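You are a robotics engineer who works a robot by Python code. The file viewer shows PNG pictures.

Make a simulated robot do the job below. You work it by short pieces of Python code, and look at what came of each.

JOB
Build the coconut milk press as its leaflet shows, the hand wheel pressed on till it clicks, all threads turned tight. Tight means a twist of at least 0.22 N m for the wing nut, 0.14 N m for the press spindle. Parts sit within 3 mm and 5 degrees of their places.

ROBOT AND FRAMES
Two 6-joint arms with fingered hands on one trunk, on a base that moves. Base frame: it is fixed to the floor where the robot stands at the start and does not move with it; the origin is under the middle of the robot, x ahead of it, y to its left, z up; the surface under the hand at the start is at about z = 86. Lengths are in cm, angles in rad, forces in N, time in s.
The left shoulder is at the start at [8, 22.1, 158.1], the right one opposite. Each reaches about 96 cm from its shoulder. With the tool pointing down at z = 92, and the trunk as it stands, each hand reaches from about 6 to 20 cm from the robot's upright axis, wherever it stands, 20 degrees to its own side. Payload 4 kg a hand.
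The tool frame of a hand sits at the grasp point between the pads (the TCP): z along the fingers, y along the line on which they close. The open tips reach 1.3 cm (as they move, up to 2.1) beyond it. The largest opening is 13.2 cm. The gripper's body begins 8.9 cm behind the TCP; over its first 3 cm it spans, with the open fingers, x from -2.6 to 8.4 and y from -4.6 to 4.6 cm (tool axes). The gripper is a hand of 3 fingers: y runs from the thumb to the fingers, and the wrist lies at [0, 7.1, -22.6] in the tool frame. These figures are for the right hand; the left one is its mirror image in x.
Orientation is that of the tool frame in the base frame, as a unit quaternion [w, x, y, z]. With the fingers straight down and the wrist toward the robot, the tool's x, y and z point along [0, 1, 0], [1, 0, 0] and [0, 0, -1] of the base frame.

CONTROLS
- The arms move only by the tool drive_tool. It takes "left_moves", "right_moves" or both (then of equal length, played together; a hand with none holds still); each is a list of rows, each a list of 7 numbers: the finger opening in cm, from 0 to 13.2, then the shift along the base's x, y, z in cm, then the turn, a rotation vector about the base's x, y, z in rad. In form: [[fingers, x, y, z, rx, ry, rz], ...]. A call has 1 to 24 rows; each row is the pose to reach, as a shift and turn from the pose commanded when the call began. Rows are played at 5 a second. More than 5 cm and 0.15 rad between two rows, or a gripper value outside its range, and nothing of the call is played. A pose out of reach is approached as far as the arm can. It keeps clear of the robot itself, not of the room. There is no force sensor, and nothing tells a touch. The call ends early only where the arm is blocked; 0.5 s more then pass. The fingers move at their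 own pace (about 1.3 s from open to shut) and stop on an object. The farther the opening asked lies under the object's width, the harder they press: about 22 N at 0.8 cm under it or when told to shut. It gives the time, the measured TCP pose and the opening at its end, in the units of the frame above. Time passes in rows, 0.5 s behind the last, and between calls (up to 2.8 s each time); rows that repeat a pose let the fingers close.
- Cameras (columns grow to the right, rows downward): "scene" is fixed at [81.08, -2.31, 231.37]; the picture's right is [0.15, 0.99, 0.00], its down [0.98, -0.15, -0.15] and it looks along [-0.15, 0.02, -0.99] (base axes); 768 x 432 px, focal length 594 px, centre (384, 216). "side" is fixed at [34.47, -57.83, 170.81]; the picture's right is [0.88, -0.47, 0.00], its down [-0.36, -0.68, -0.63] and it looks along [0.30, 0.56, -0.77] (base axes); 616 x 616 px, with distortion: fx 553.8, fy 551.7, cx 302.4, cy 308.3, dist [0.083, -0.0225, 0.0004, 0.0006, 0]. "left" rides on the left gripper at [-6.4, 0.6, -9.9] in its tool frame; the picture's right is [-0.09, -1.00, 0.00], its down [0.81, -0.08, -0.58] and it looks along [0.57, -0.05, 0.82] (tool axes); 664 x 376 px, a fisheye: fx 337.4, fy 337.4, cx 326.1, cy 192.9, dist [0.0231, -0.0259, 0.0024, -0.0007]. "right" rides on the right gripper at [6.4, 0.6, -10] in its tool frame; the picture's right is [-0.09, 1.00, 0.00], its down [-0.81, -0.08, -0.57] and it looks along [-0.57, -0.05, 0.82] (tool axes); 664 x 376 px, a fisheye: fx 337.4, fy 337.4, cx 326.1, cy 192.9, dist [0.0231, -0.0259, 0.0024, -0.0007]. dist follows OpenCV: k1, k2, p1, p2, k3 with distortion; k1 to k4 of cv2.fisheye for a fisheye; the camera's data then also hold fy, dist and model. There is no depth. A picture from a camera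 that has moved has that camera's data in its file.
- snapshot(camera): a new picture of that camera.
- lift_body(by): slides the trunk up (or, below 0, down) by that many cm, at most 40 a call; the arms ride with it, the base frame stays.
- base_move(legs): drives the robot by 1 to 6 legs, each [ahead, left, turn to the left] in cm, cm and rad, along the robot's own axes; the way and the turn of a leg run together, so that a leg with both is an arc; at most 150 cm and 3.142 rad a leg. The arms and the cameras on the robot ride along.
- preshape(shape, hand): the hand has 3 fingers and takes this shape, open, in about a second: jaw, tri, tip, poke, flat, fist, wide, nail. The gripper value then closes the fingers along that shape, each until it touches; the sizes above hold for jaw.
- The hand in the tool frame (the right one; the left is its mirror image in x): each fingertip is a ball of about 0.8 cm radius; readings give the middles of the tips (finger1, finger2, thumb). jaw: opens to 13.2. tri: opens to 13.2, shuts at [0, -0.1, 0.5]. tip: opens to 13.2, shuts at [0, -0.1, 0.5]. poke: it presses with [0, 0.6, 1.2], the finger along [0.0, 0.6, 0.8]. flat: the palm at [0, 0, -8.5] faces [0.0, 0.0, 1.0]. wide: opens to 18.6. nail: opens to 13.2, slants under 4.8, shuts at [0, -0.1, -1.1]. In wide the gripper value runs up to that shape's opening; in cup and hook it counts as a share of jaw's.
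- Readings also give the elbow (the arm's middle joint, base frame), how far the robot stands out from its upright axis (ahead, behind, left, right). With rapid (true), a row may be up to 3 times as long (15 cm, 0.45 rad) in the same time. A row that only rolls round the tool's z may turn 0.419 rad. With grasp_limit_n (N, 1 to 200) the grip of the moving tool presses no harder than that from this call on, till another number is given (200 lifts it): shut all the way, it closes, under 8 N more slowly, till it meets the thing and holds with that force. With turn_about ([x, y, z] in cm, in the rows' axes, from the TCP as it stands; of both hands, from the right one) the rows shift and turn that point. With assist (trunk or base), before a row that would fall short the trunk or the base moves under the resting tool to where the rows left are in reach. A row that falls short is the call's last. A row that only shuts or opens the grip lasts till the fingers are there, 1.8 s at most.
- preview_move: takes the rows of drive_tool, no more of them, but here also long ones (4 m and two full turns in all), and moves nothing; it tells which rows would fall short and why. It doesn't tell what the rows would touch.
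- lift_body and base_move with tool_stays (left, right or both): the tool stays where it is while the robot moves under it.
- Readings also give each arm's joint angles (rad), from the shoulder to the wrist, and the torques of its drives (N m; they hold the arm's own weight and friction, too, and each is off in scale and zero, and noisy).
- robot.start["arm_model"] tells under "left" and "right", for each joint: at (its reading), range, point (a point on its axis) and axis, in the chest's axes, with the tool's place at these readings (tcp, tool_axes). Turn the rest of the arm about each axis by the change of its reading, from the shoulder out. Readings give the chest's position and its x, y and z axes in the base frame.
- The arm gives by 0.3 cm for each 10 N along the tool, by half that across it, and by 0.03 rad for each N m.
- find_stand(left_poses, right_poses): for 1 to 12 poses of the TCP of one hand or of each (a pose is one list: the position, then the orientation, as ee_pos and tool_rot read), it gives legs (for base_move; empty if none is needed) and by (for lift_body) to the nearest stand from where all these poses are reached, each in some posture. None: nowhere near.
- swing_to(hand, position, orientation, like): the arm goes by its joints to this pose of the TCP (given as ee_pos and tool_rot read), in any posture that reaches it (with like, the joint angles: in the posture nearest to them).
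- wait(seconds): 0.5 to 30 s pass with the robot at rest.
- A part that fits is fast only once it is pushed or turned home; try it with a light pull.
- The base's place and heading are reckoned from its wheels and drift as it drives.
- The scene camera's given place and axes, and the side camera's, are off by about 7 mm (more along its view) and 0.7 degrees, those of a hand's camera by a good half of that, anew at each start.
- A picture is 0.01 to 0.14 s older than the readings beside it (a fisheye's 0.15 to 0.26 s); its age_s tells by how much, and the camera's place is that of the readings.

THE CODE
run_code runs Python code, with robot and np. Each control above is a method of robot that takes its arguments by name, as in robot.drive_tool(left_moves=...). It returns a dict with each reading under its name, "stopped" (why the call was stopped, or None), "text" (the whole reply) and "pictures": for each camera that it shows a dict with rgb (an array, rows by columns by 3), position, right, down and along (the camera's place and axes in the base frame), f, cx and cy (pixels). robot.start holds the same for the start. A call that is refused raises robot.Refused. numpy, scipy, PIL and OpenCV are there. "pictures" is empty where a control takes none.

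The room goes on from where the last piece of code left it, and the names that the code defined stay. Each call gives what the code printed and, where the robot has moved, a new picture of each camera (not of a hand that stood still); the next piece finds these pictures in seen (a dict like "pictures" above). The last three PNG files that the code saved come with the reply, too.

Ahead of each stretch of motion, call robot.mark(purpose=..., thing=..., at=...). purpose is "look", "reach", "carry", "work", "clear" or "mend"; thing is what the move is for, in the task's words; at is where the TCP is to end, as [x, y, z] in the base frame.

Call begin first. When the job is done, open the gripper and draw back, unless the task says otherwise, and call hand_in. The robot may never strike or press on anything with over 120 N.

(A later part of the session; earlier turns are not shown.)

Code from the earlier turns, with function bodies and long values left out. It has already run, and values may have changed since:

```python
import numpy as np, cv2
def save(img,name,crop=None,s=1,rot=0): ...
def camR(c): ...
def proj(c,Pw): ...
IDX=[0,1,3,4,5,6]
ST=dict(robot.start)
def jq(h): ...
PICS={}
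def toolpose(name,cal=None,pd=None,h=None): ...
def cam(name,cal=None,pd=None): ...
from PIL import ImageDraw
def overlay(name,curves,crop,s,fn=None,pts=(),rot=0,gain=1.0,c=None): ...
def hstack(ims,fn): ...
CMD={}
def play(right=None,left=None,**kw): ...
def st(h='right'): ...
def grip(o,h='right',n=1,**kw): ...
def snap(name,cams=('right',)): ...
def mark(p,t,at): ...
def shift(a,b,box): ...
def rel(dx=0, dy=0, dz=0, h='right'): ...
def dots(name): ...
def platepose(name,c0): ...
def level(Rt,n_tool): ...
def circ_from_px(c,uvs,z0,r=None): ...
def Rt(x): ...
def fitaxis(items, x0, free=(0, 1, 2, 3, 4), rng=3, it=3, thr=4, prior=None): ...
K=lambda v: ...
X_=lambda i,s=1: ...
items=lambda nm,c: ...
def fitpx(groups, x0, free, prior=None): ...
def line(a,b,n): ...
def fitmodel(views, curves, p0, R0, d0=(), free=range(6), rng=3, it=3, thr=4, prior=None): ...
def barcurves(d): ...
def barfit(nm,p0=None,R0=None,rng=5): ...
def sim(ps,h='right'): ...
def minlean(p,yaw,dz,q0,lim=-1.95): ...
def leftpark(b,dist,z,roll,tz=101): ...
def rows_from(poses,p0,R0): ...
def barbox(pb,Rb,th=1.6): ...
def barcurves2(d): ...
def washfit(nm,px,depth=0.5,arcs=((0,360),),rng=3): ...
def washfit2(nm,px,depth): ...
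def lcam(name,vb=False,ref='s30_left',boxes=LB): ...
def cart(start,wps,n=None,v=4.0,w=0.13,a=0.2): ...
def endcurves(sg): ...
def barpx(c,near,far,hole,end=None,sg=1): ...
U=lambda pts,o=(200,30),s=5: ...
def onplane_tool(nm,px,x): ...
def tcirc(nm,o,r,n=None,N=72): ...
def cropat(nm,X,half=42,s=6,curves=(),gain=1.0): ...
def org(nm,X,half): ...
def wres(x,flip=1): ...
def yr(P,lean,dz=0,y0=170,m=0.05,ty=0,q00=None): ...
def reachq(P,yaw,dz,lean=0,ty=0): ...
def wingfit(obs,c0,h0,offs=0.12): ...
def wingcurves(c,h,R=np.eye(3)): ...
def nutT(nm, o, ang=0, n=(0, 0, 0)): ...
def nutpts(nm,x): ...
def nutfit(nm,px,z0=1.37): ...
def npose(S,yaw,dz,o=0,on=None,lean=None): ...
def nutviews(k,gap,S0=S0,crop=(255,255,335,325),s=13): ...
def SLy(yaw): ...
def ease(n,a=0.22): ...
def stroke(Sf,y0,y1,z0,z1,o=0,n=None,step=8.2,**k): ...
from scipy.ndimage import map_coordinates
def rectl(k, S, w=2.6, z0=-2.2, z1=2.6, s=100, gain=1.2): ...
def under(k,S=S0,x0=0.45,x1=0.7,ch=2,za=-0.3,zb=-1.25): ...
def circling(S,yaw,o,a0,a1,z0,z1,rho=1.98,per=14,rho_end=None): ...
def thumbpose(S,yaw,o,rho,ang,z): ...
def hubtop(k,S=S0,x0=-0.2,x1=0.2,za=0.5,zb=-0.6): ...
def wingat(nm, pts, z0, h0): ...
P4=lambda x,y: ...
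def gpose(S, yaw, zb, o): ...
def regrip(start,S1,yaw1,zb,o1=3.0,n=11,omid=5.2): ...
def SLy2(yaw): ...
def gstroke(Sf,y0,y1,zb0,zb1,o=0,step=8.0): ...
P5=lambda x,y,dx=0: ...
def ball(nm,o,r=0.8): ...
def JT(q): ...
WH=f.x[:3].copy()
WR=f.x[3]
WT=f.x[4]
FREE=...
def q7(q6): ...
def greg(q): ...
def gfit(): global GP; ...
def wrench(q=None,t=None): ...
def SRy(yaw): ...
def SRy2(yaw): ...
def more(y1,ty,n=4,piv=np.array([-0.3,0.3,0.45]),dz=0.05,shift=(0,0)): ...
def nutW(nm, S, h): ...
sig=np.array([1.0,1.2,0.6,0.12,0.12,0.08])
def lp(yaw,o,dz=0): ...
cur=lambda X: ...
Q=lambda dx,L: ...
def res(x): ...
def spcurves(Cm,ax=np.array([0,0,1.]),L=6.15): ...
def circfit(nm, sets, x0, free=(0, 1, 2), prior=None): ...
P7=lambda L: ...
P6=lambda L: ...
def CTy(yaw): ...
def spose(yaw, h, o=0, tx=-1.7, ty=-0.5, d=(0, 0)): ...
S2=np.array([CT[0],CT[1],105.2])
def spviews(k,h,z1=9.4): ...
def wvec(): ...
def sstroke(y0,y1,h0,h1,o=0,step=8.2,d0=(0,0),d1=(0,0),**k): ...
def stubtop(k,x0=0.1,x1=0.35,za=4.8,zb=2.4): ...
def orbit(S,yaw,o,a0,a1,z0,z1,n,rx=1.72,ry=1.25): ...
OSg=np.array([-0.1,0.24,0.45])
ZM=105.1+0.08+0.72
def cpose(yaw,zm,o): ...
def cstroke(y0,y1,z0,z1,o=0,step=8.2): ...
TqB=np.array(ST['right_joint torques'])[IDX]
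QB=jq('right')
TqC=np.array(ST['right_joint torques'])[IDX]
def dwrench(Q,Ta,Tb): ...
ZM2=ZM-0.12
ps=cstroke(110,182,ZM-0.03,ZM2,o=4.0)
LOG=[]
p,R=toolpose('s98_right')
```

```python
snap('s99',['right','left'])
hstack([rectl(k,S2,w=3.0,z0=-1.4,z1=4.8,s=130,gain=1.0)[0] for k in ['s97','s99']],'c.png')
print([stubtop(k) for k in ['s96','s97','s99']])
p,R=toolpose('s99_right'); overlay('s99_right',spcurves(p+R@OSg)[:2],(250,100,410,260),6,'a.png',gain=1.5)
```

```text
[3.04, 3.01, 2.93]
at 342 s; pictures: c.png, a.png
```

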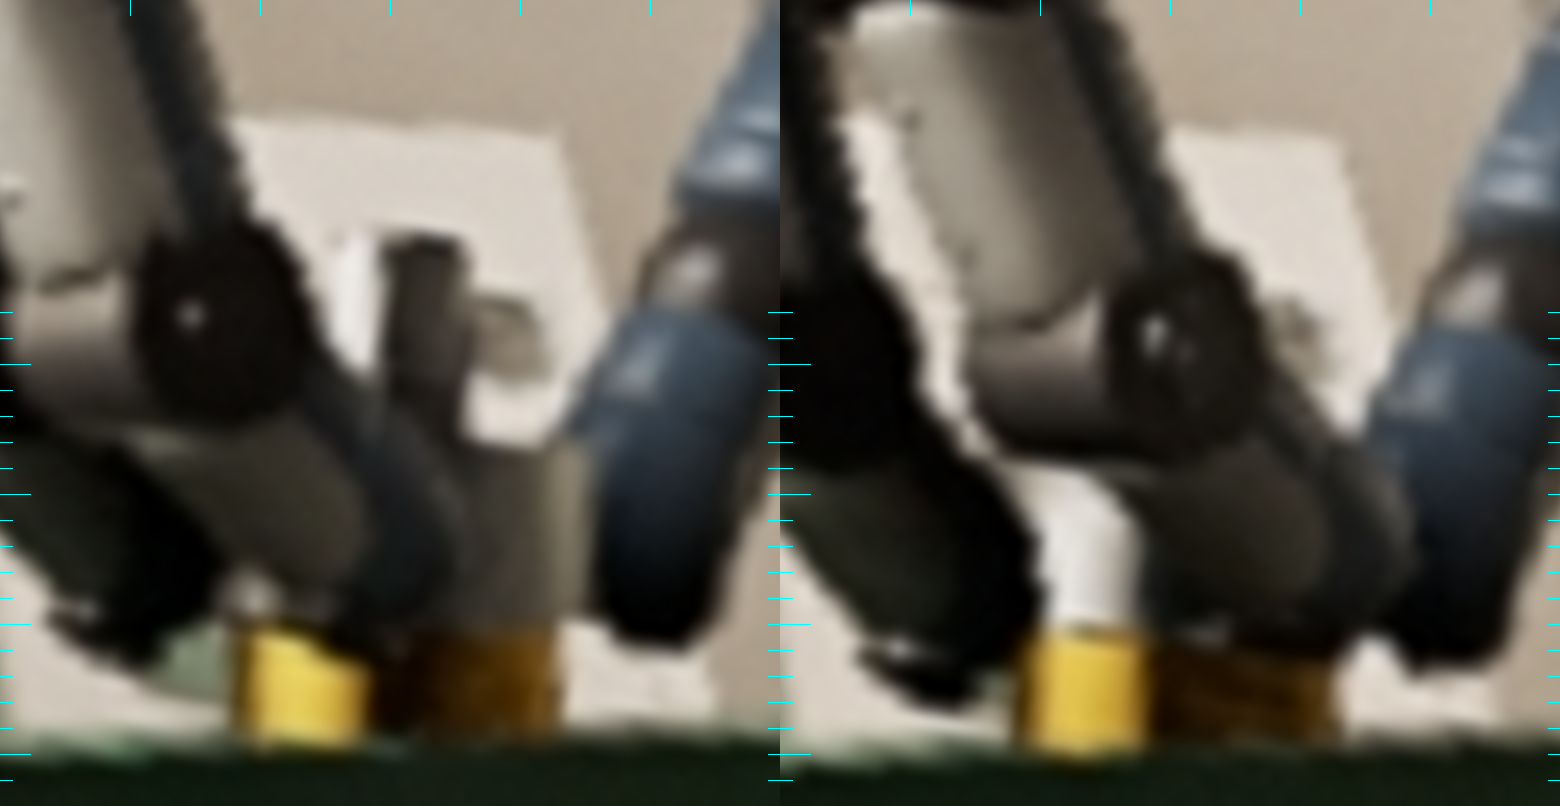

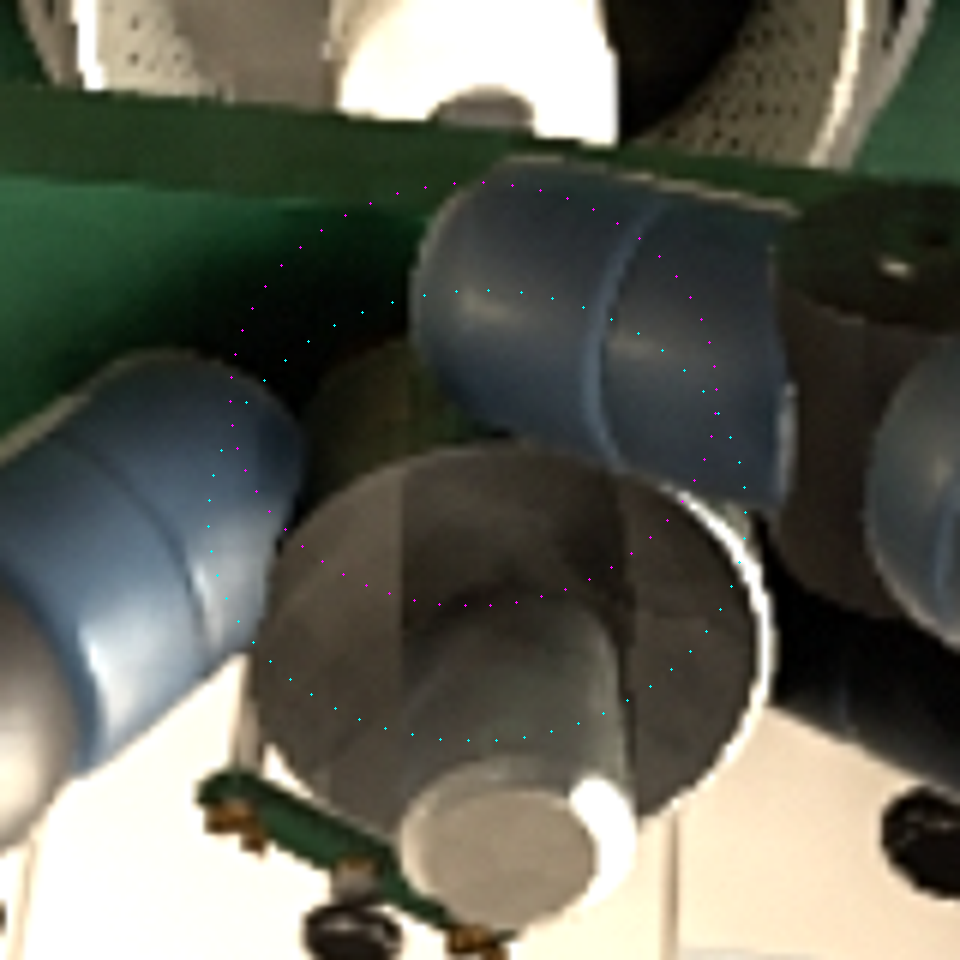

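```python
mark('clear','press spindle',CMD['right'][0]+[0,0,5])
grip(5.5)
TqC=np.array(ST['right_joint torques'])[IDX]; FREE.append((list(jq('right')[IDX]),list(TqC))); print(gfit())
print('by release',dwrench(q7(LOG[-1][0]),LOG[-1][1],TqC),[wrench(q,t) for q,t in LOG])
```

```text
t 343.4 right [ 58.54  22.74 106.17] yaw 115.8 err [ 0.   -0.06 -0.04] [ 7.  4. -4.] open 5.52 q [-0.75  0.67  0.95 -0.64 -1.92 -1.21] chest 158.08
tips [[1.18, 3.64, 0.5], [-1.25, 3.52, 0.49], [0.03, -3.56, 0.34]]
[0.59 1.05 0.76 0.08 0.07 0.04]
by release [ 9.6   5.53  0.27 -0.03 -0.02 -0.34] ['F [2.4 4.8 2.6] twist(cw) 0.18', 'F [7.5 8.  1.4] twist(cw) 0.45', 'F [9.6 5.9 1.5] twist(cw) 0.31']
at 343 s; pictures: scene, right, side
```

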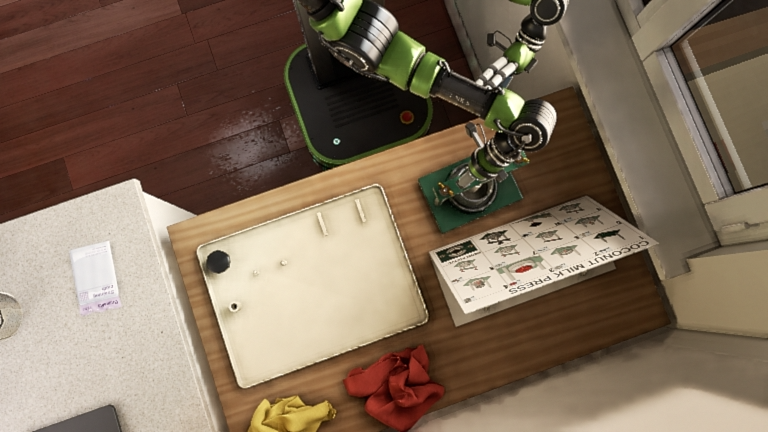

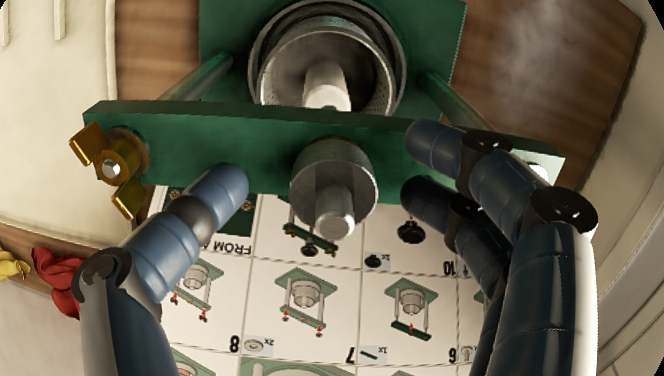

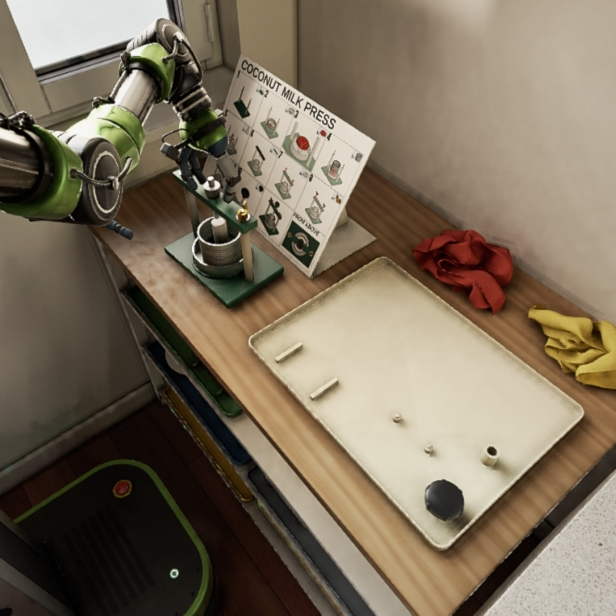

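```python
snap('s100',['right','left'])
hstack([rectl(k,S2,w=2.2,z0=-1.4,z1=4.8,s=130,gain=1.0)[0] for k in ['s92','s96','s97','s100']],'c.png')
print([stubtop(k) for k in ['s92','s95','s96','s97','s100']])
hstack([rectl(k,S2,w=2.2,z0=-8.2,z1=-2,s=130,gain=1.0)[0] for k in ['s92','s96','s97','s100']],'b.png')
```

```text
[4.13, 3.342, 3.04, 3.01, 2.942]
at 343 s; pictures: none, as the robot has not moved
```

```python
st()
snap('s101',['scene','side','right','left'])
print([k for k in PICS.keys()][-12:])
print(WH,WR,WT)
```

```text
t 343.4 right [ 58.54  22.74 106.17] yaw 115.8 err [ 0.   -0.06 -0.04] [ 7.  4. -4.] open 5.52 q [-0.75  0.67  0.95 -0.64 -1.92 -1.21] chest 158.08
['s97_right', 's97_left', 's98_right', 's98_left', 's99_right', 's99_left', 's100_right', 's100_left', 's101_scene', 's101_side', 's101_right', 's101_left']
[ 67.327 -39.994  89.661] 2.7431445526215876 1.0559647742874008
at 343 s; pictures: none, as the robot has not moved
```

```python
from PIL import Image
Image.fromarray(PICS['s101_scene']['rgb']).resize((1536,864),Image.LANCZOS).save('a.png')
Image.fromarray(PICS['s101_side']['rgb']).resize((1232,1232),Image.LANCZOS).save('b.png')
```

```text
at 343 s; pictures: a.png, b.png
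```

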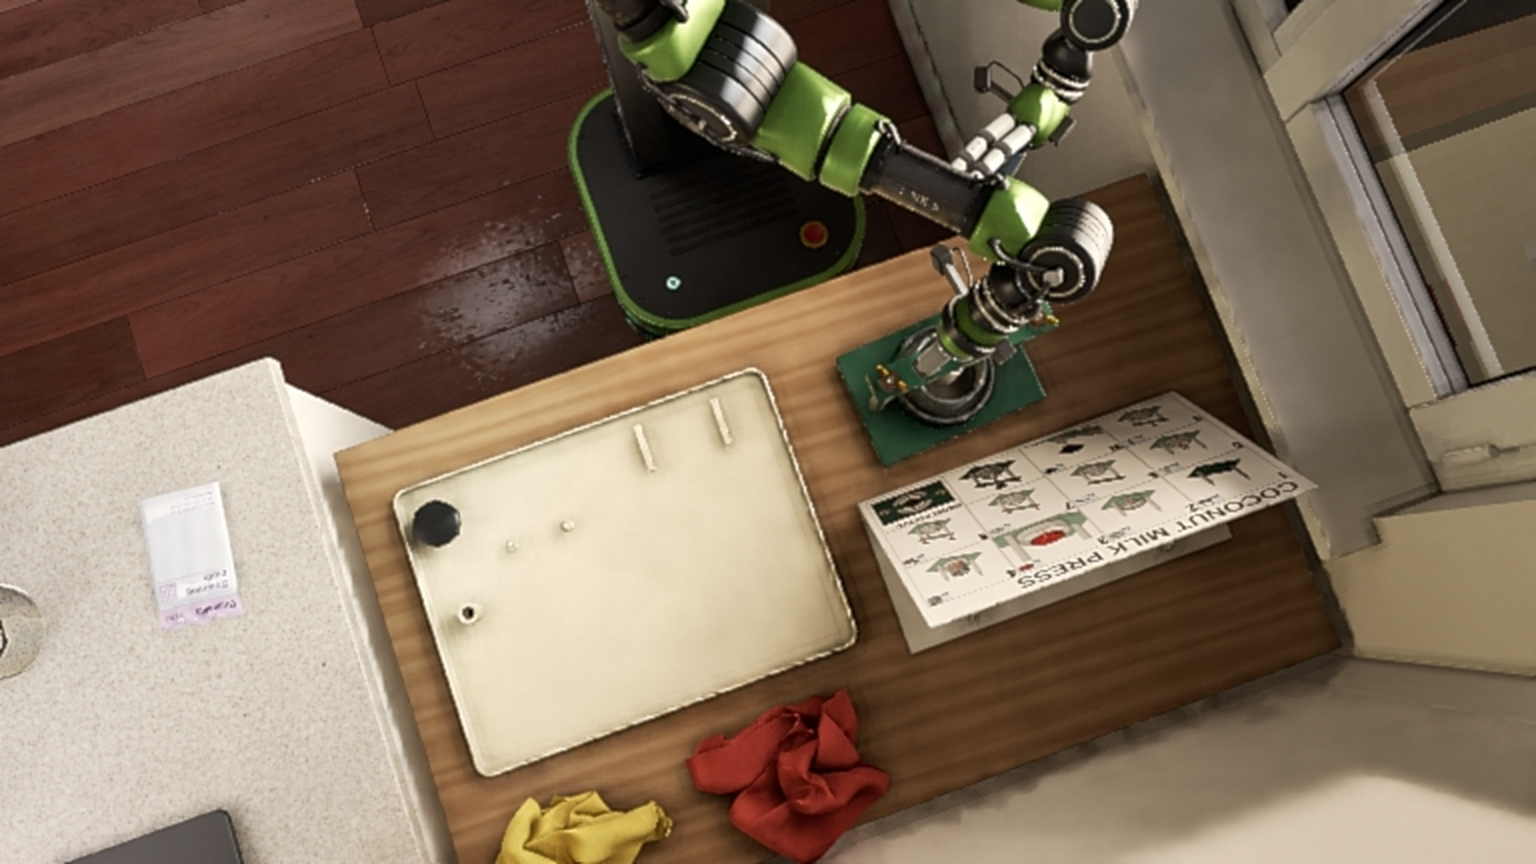

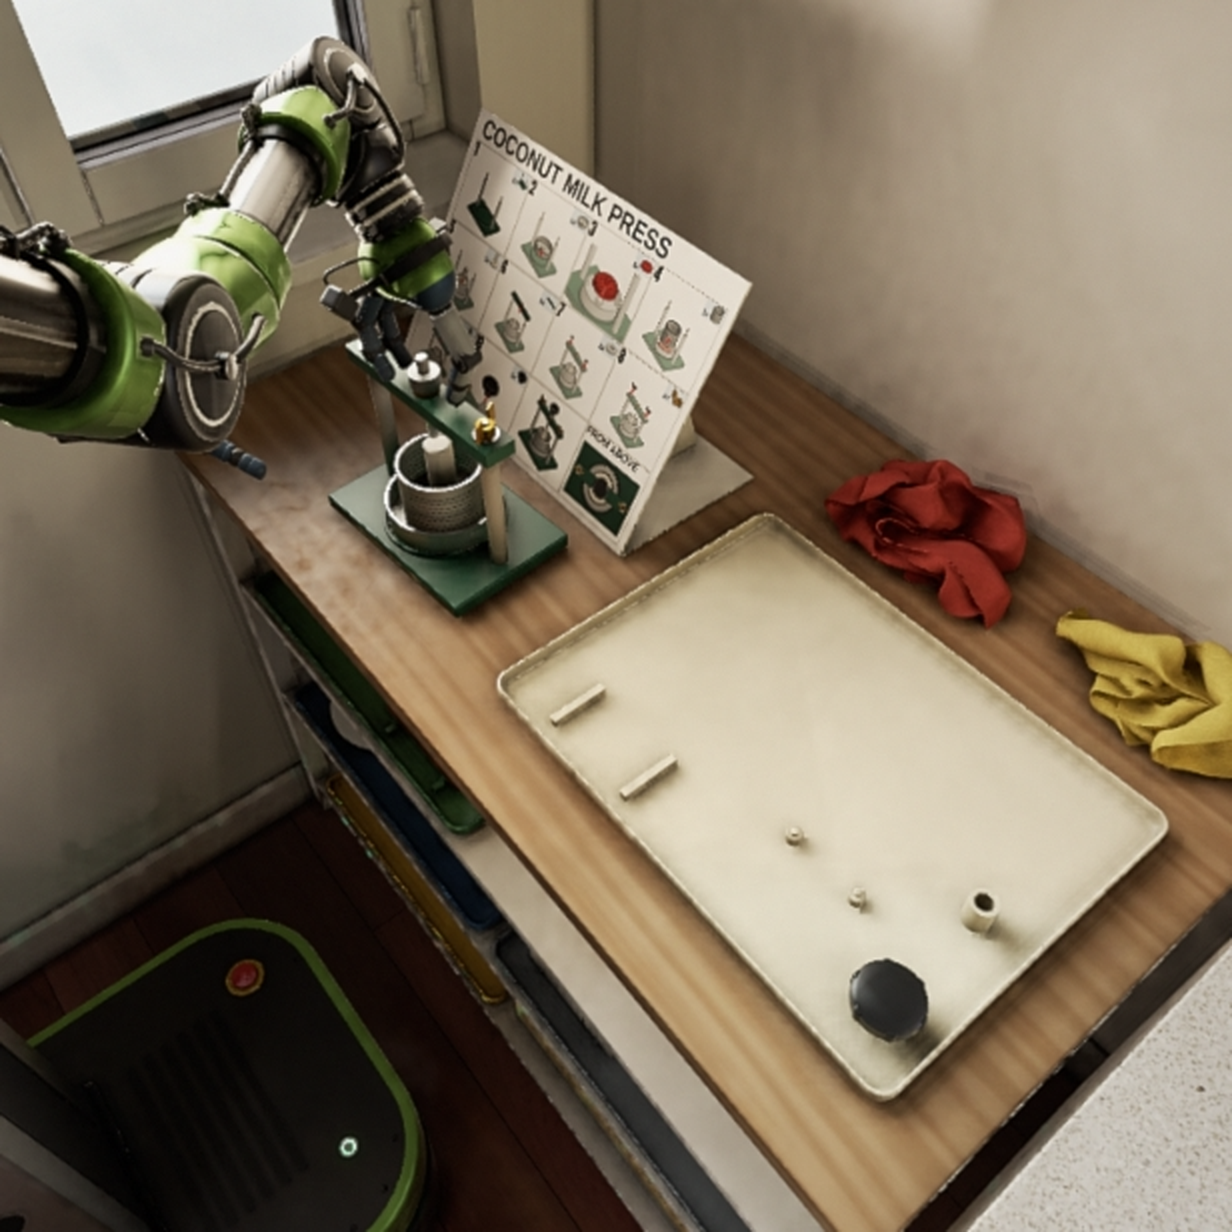

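```python
res=[]
for k,pc in PICS.items():
    try:
        c=cam(k)
    except Exception as e:
        continue
    X=(WH-c['position'])@camR(c)
    if X[2]<=0: continue
    uv=proj(c,WH)[0]; H,W=pc['rgb'].shape[:2]
    if 10<uv[0]<W-10 and 10<uv[1]<H-10 and pc['cam'] in('left','right'):
        d=WH-c['position']; res.append((np.linalg.norm(d).round(1),np.degrees(np.arcsin(-d[2]/np.linalg.norm(d))).round(0),k,uv.round()))
res.sort(key=lambda r:r[0])
for r in res: print(r)
P10=np.array([73.5,29,92.5])
res2=[]
for k,pc in PICS.items():
    try: c=cam(k)
    except Exception as e: continue
    X=(P10-c['position'])@camR(c)
    if X[2]<=0: continue
    uv=proj(c,P10)[0]; H,W=pc['rgb'].shape[:2]
    if 30<uv[0]<W-30 and 30<uv[1]<H-30 and pc['cam'] in('left','right'):
        d=P10-c['position']; res2.append((np.linalg.norm(d).round(1),k,uv.round()))
res2.sort(key=lambda r:r[0]); print(res2[:40])
```

```text
(np.float64(9.6), np.float64(56.0), 's74_right', array([134.,  79.]))
(np.float64(12.0), np.float64(64.0), 's73_right', array([179.,  57.]))
(np.float64(12.3), np.float64(63.0), 's75_right', array([175.,  68.]))
(np.float64(24.2), np.float64(43.0), 's14_right', array([575., 133.]))
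(np.float64(24.8), np.float64(44.0), 's15_right', array([569., 126.]))
(np.float64(25.6), np.float64(46.0), 's0_right', array([414., 234.]))
(np.float64(29.2), np.float64(64.0), 's1_right', array([310.,  85.]))
(np.float64(44.9), np.float64(32.0), 's29_right', array([119., 349.]))
[(np.float64(25.5), 's0_left', array([387., 177.])), (np.float64(28.4), 's96_right', array([120.,  67.])), (np.float64(28.6), 's32_right', array([123., 138.])), (np.float64(28.6), 's47_right', array([101., 119.])), (np.float64(28.6), 's48_right', array([101., 119.])), (np.float64(29.1), 's92_right', array([120.,  63.])), (np.float64(29.4), 's69_right', array([109.,  90.])), (np.float64(30.0), 's46_right', array([112., 114.])), (np.float64(30.4), 's31_right', array([136., 125.])), (np.float64(30.5), 's45_right', array([115., 107.])), (np.float64(31.0), 's70_right', array([149., 175.])), (np.float64(31.2), 's95_right', array([ 92., 103.])), (np.float64(31.5), 's30_right', array([144., 117.])), (np.float64(31.6), 's94_right', array([ 99., 101.])), (np.float64(31.8), 's85_right', array([166., 201.])), (np.float64(31.9), 's98_right', array([226., 227.])), (np.float64(32.2), 's78_right', array([125., 186.])), (np.float64(32.3), 's81_right', array([138., 184.])), (np.float64(32.3), 's100_right', array([329., 249.])), (np.float64(32.3), 's101_right', array([329., 249.])), (np.float64(32.4), 's77_right', array([125., 184.])), (np.float64(32.5), 's63_right', array([217., 234.])), (np.float64(32.5), 's97_right', array([346., 246.])), (np.float64(32.6), 's64_right', array([217., 234.])), (np.float64(32.6), 's72_right', array([226., 236.])), (np.float64(32.7), 's99_right', array([329., 254.])), (np.float64(32.8), 's71_right', array([227., 239.])), (np.float64(32.9), 's86_right', array([251., 236.])), (np.float64(33.0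), 's91_right', array([143.,  51.])), (np.float64(33.0), 's93_right', array([339., 236.])), (np.float64(33.2), 's54_right', array([363., 280.])), (np.float64(33.7), 's76_right', array([134., 173.])), (np.float64(34.3), 's83_right', array([428., 249.])), (np.float64(34.3), 's84_right', array([443., 182.])), (np.float64(34.4), 's53_right', array([362., 269.])), (np.float64(34.4), 's82_right', array([337., 269.])), (np.float64(34.4), 's90_right', array([152.,  48.])), (np.float64(34.6), 's79_right', array([406., 249.])), (np.float64(34.7), 's52_right', array([362., 264.])), (np.float64(34.7), 's66_right', array([131., 202.]))]
at 343 s; pictures: none, as the robot has not moved
```

```python
ims=[cropat(k,WH-[0,0,1],40,6,gain=1.8) for k in ('s14_right','s15_right','s0_right')]+[cropat('s29_right',WH-[0,0,1],24,10,gain=1.8)]
hstack(ims,'a.png')
save(np.clip(PICS['s0_left']['rgb']*1.2,0,255),'b.png',crop=(200,40,560,330),s=4)
save(np.clip(PICS['s74_right']['rgb']*1.6,0,255),'c.png',crop=(0,0,330,220),s=4)
```

```text
at 343 s; pictures: a.png, b.png, c.png
```

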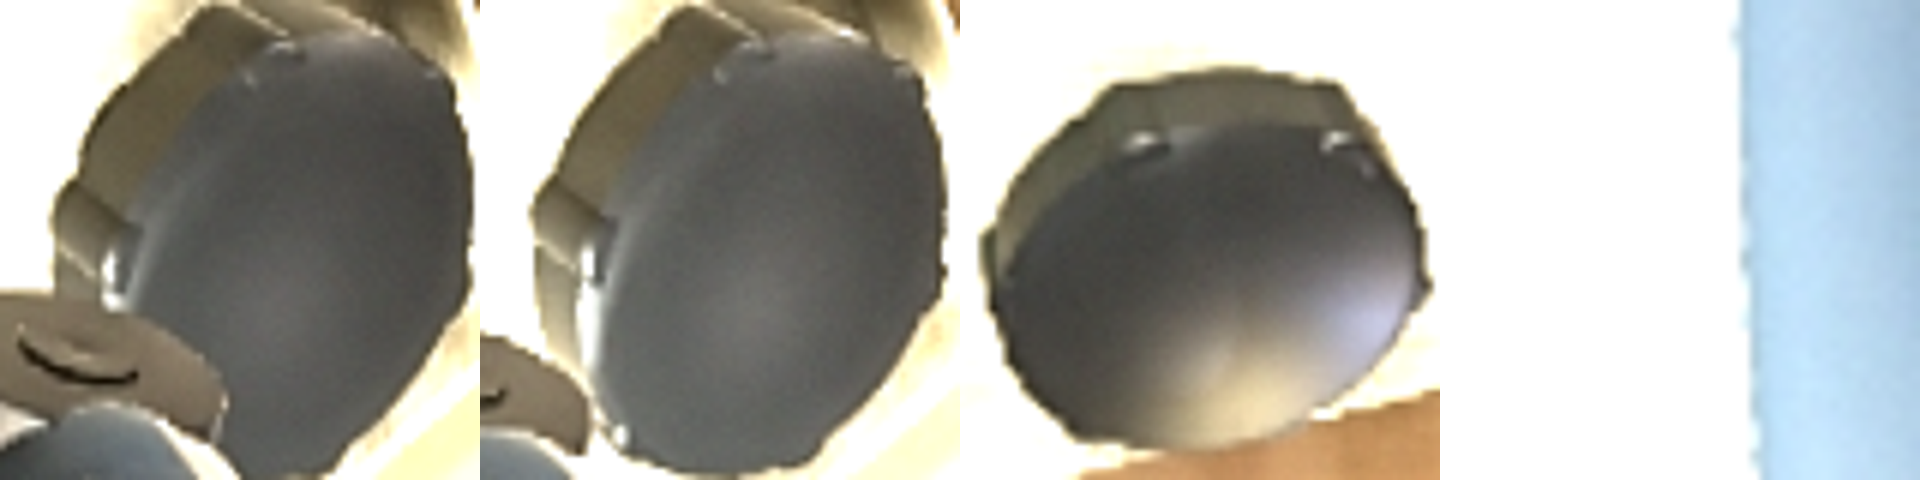

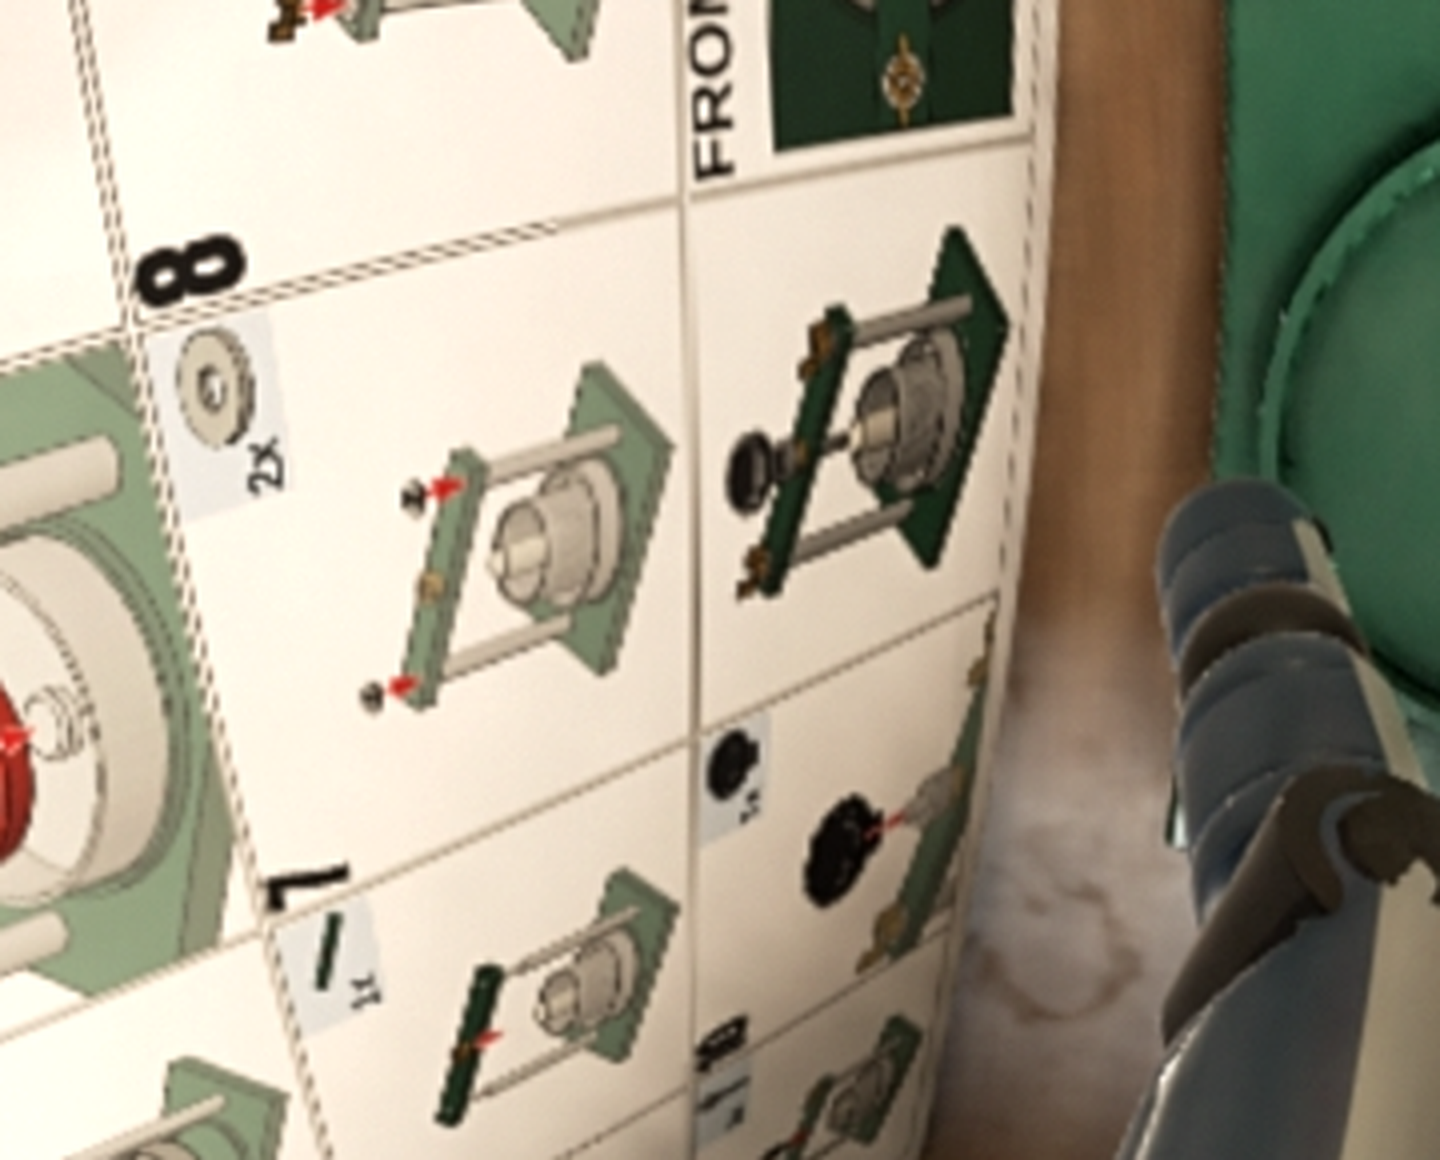

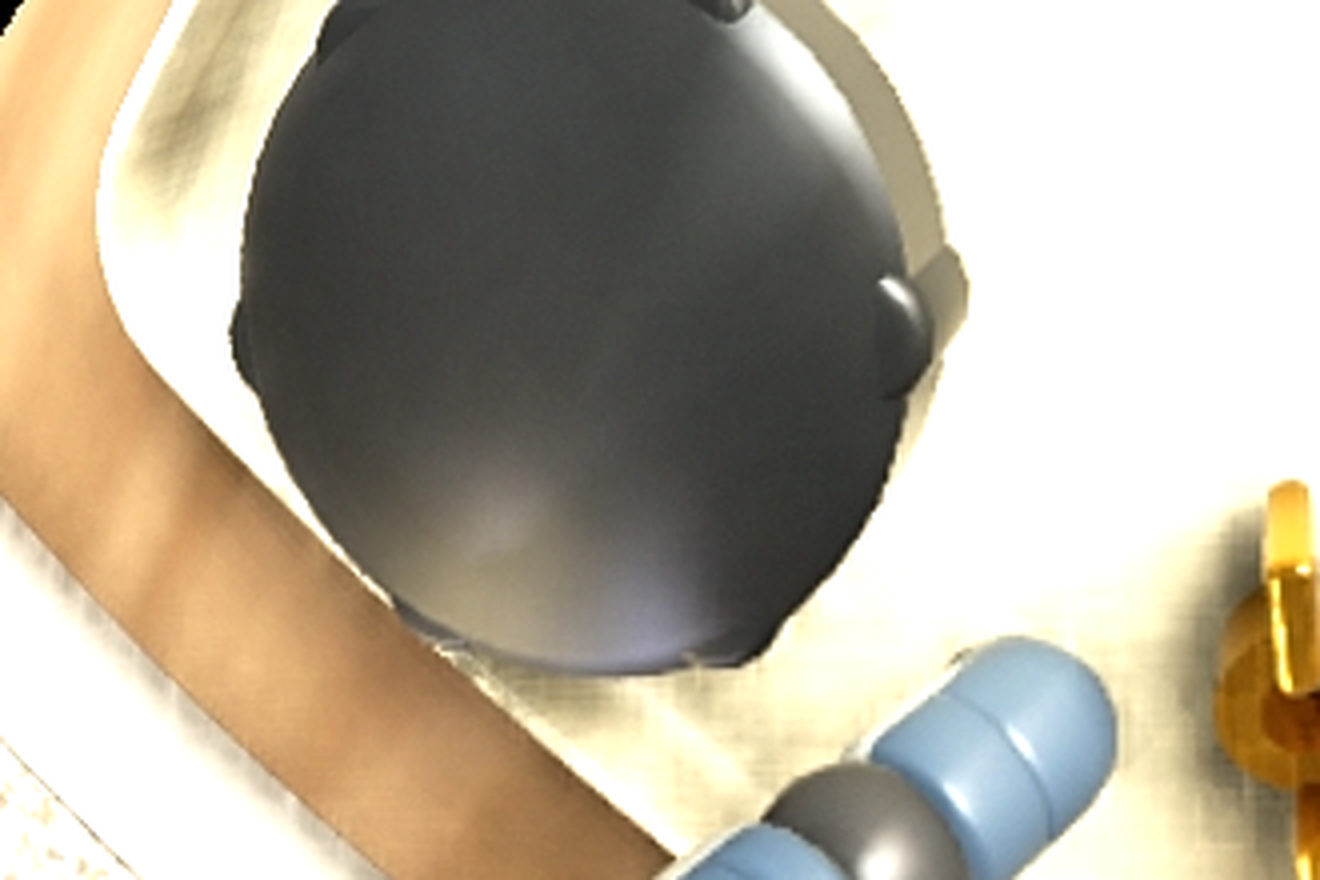

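```python
ims=[cropat(k,S2+[0,0,2.2],50,6,gain=1.1) for k in ('s101_right','s96_right','s92_right')]
hstack(ims,'a.png')
# leaflet rectify
BL=np.array([64.6,51.5,87.]);BR=np.array([72.9,10,87.]);TL=np.array([79.4,54.8,112.2]);TR=np.array([87.4,13.4,112.5])
def leaf(k,u0,u1,v0,v1,s=60,gain=1.1):
    c=cam(k); L=np.linalg.norm(BR-BL); Hh=np.linalg.norm(TL-BL)
    us=np.arange(u0,u1,1/s); vs=np.arange(v1,v0,-1/s); U,V=np.meshgrid(us,vs)
    P=BL+U.reshape(-1,1)/L*(BR-BL)+V.reshape(-1,1)/Hh*(TL-BL); uv=proj(c,P); im=PICS[k]['rgb'].astype(float)
    o=np.stack([map_coordinates(im[...,i],[uv[:,1]-0.5,uv[:,0]-0.5],order=3).reshape(U.shape) for i in range(3)],-1)
    return Image.fromarray(np.clip(o*gain,0,255).astype(np.uint8))
hstack([leaf(k,9,33,-1,11,40) for k in ('s0_left','s101_right')],'b.png')
hstack([leaf(k,9,33,-1,11,40) for k in ('s32_right','s70_right')],'c.png')
```

```text
at 343 s; pictures: a.png, b.png, c.png
```

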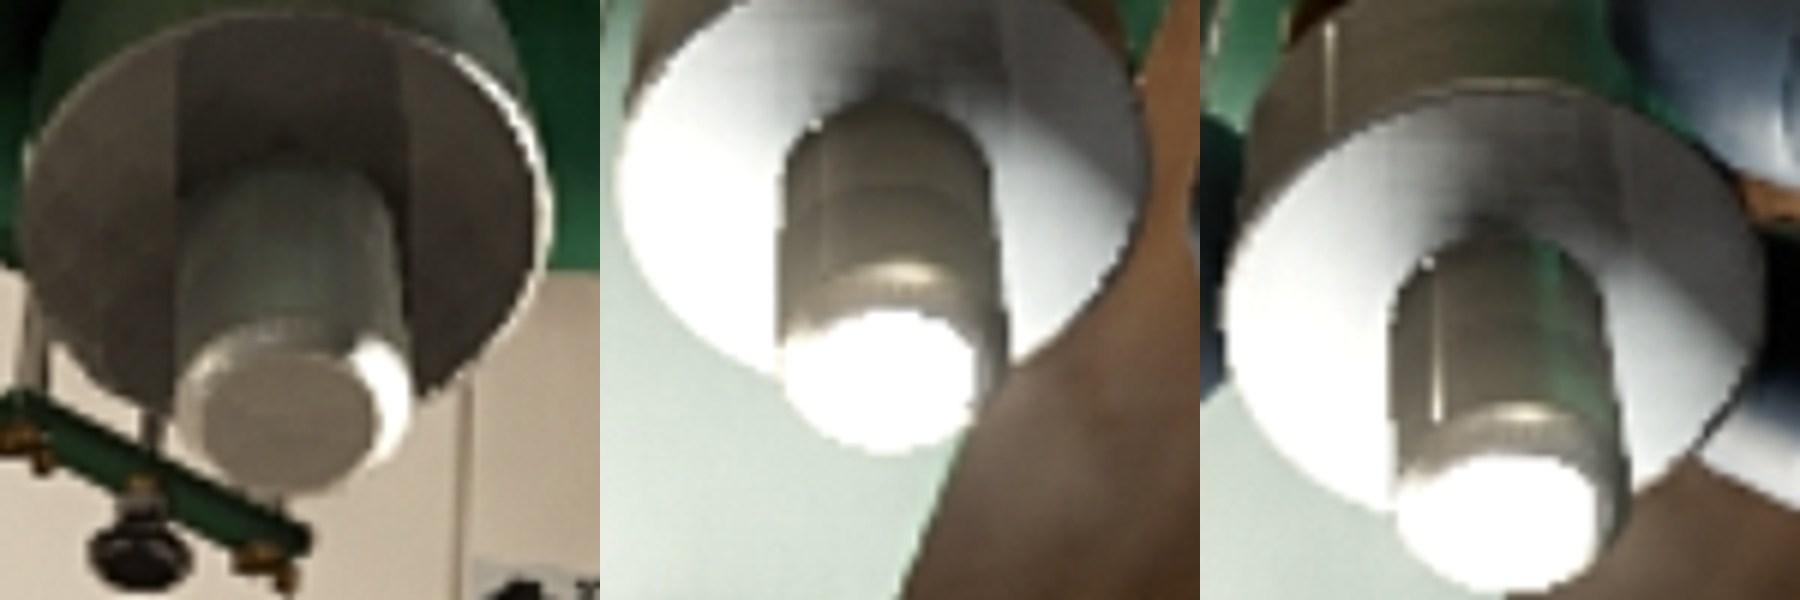

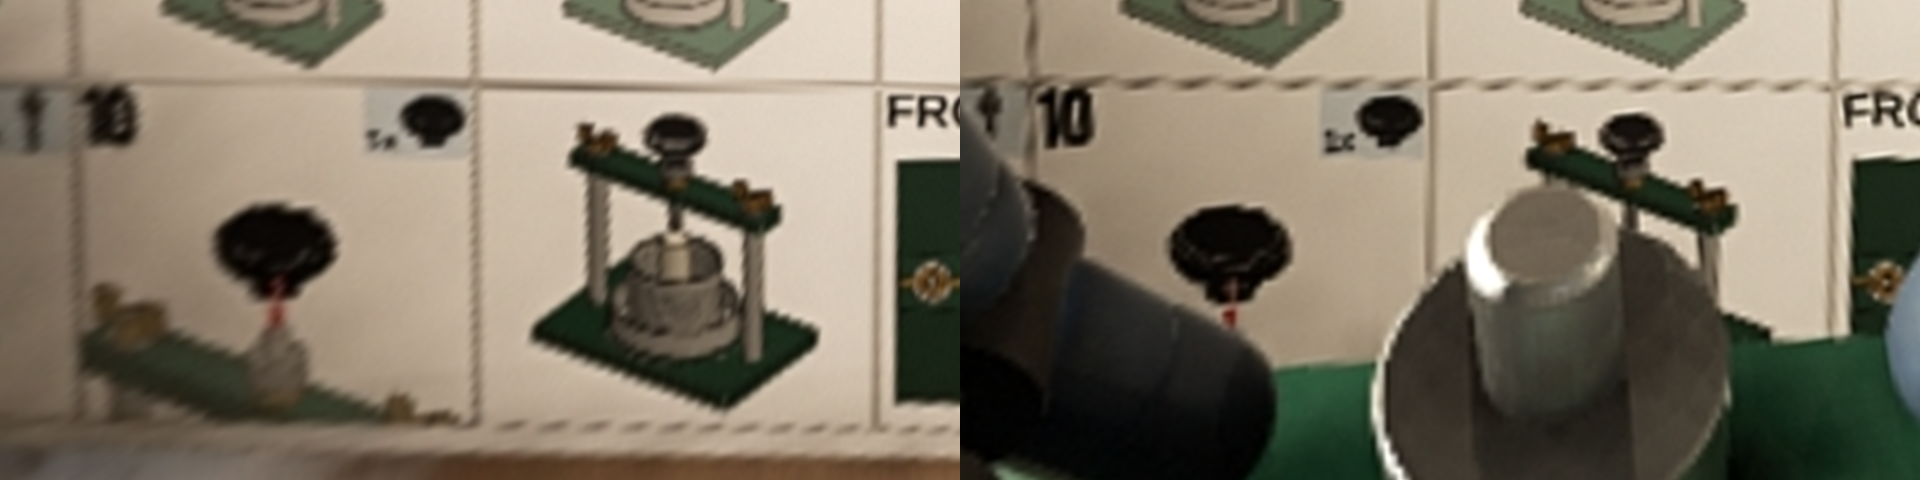

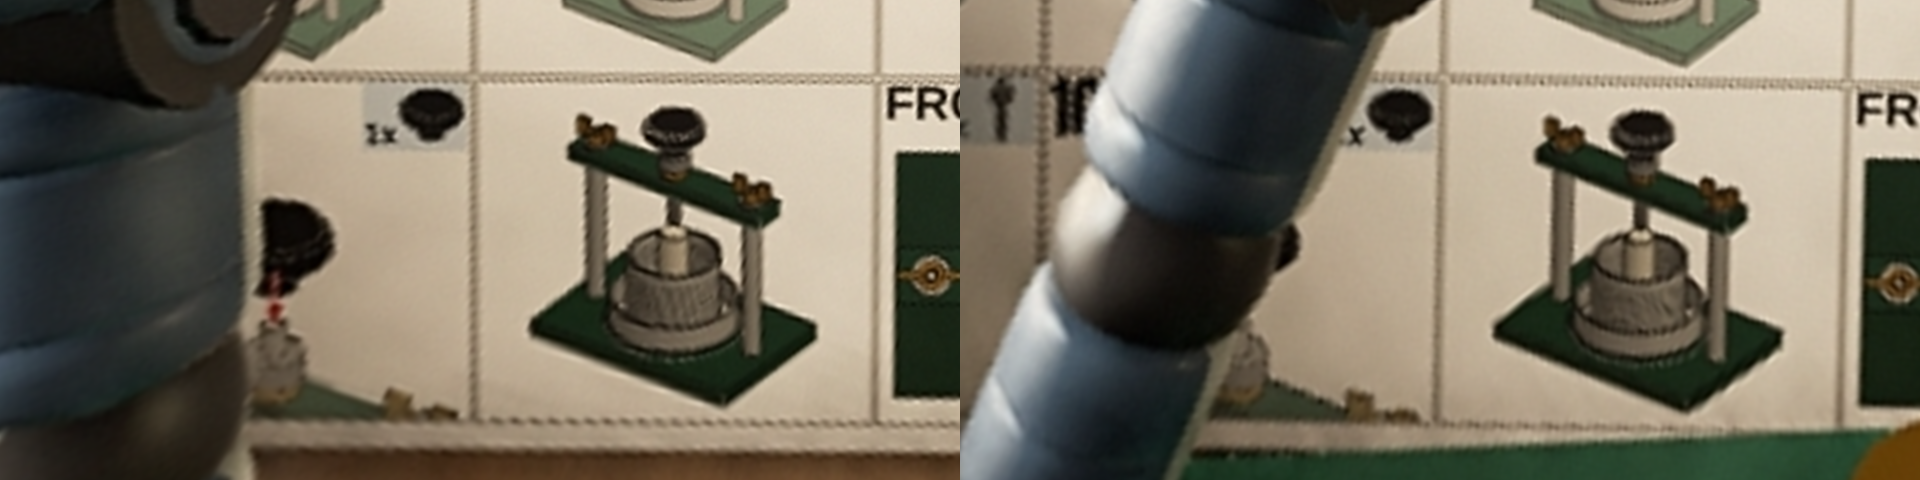

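```python
def top(k,C,z,w=9,s=55,gain=1.3):
    c=cam(k); xs=np.arange(w,-w,-1/s); ys=np.arange(w,-w,-1/s); Y,X=np.meshgrid(ys,xs)
    P=np.stack([C[0]+X.ravel(),C[1]+Y.ravel(),np.full(X.size,z)],1); uv=proj(c,P); im=PICS[k]['rgb'].astype(float)
    o=np.stack([map_coordinates(im[...,i],[uv[:,1]-0.5,uv[:,0]-0.5],order=1).reshape(X.shape) for i in range(3)],-1)
    I=Image.fromarray(np.clip(o*gain,0,255).astype(np.uint8)); d=ImageDraw.Draw(I)
    for a in range(0,360,30):
        u=np.array([-np.sin(np.radians(a)),-np.cos(np.radians(a))])
        d.line(list(w*s+u*3.1*s)+list(w*s+u*3.5*s),fill='cyan'); d.text(tuple(w*s+u*3.8*s-5),str(a),fill='red')
    d.ellipse([(w-WR)*s,(w-WR)*s,(w+WR)*s,(w+WR)*s],outline='cyan')
    return I
hstack([top(k,WH,89.66,4.5,70,1.7) for k in ('s74_right','s73_right','s0_right')],'a.png')
hstack([top(k,WH,87.6,9,35,1.0) for k in ('s101_scene','s101_side','s0_right')],'b.png')
hstack([top(k,WH,87.6,9,35,1.0) for k in ('s74_right','s73_right','s14_right')],'c.png')
```

```text
at 343 s; pictures: a.png, b.png, c.png
```

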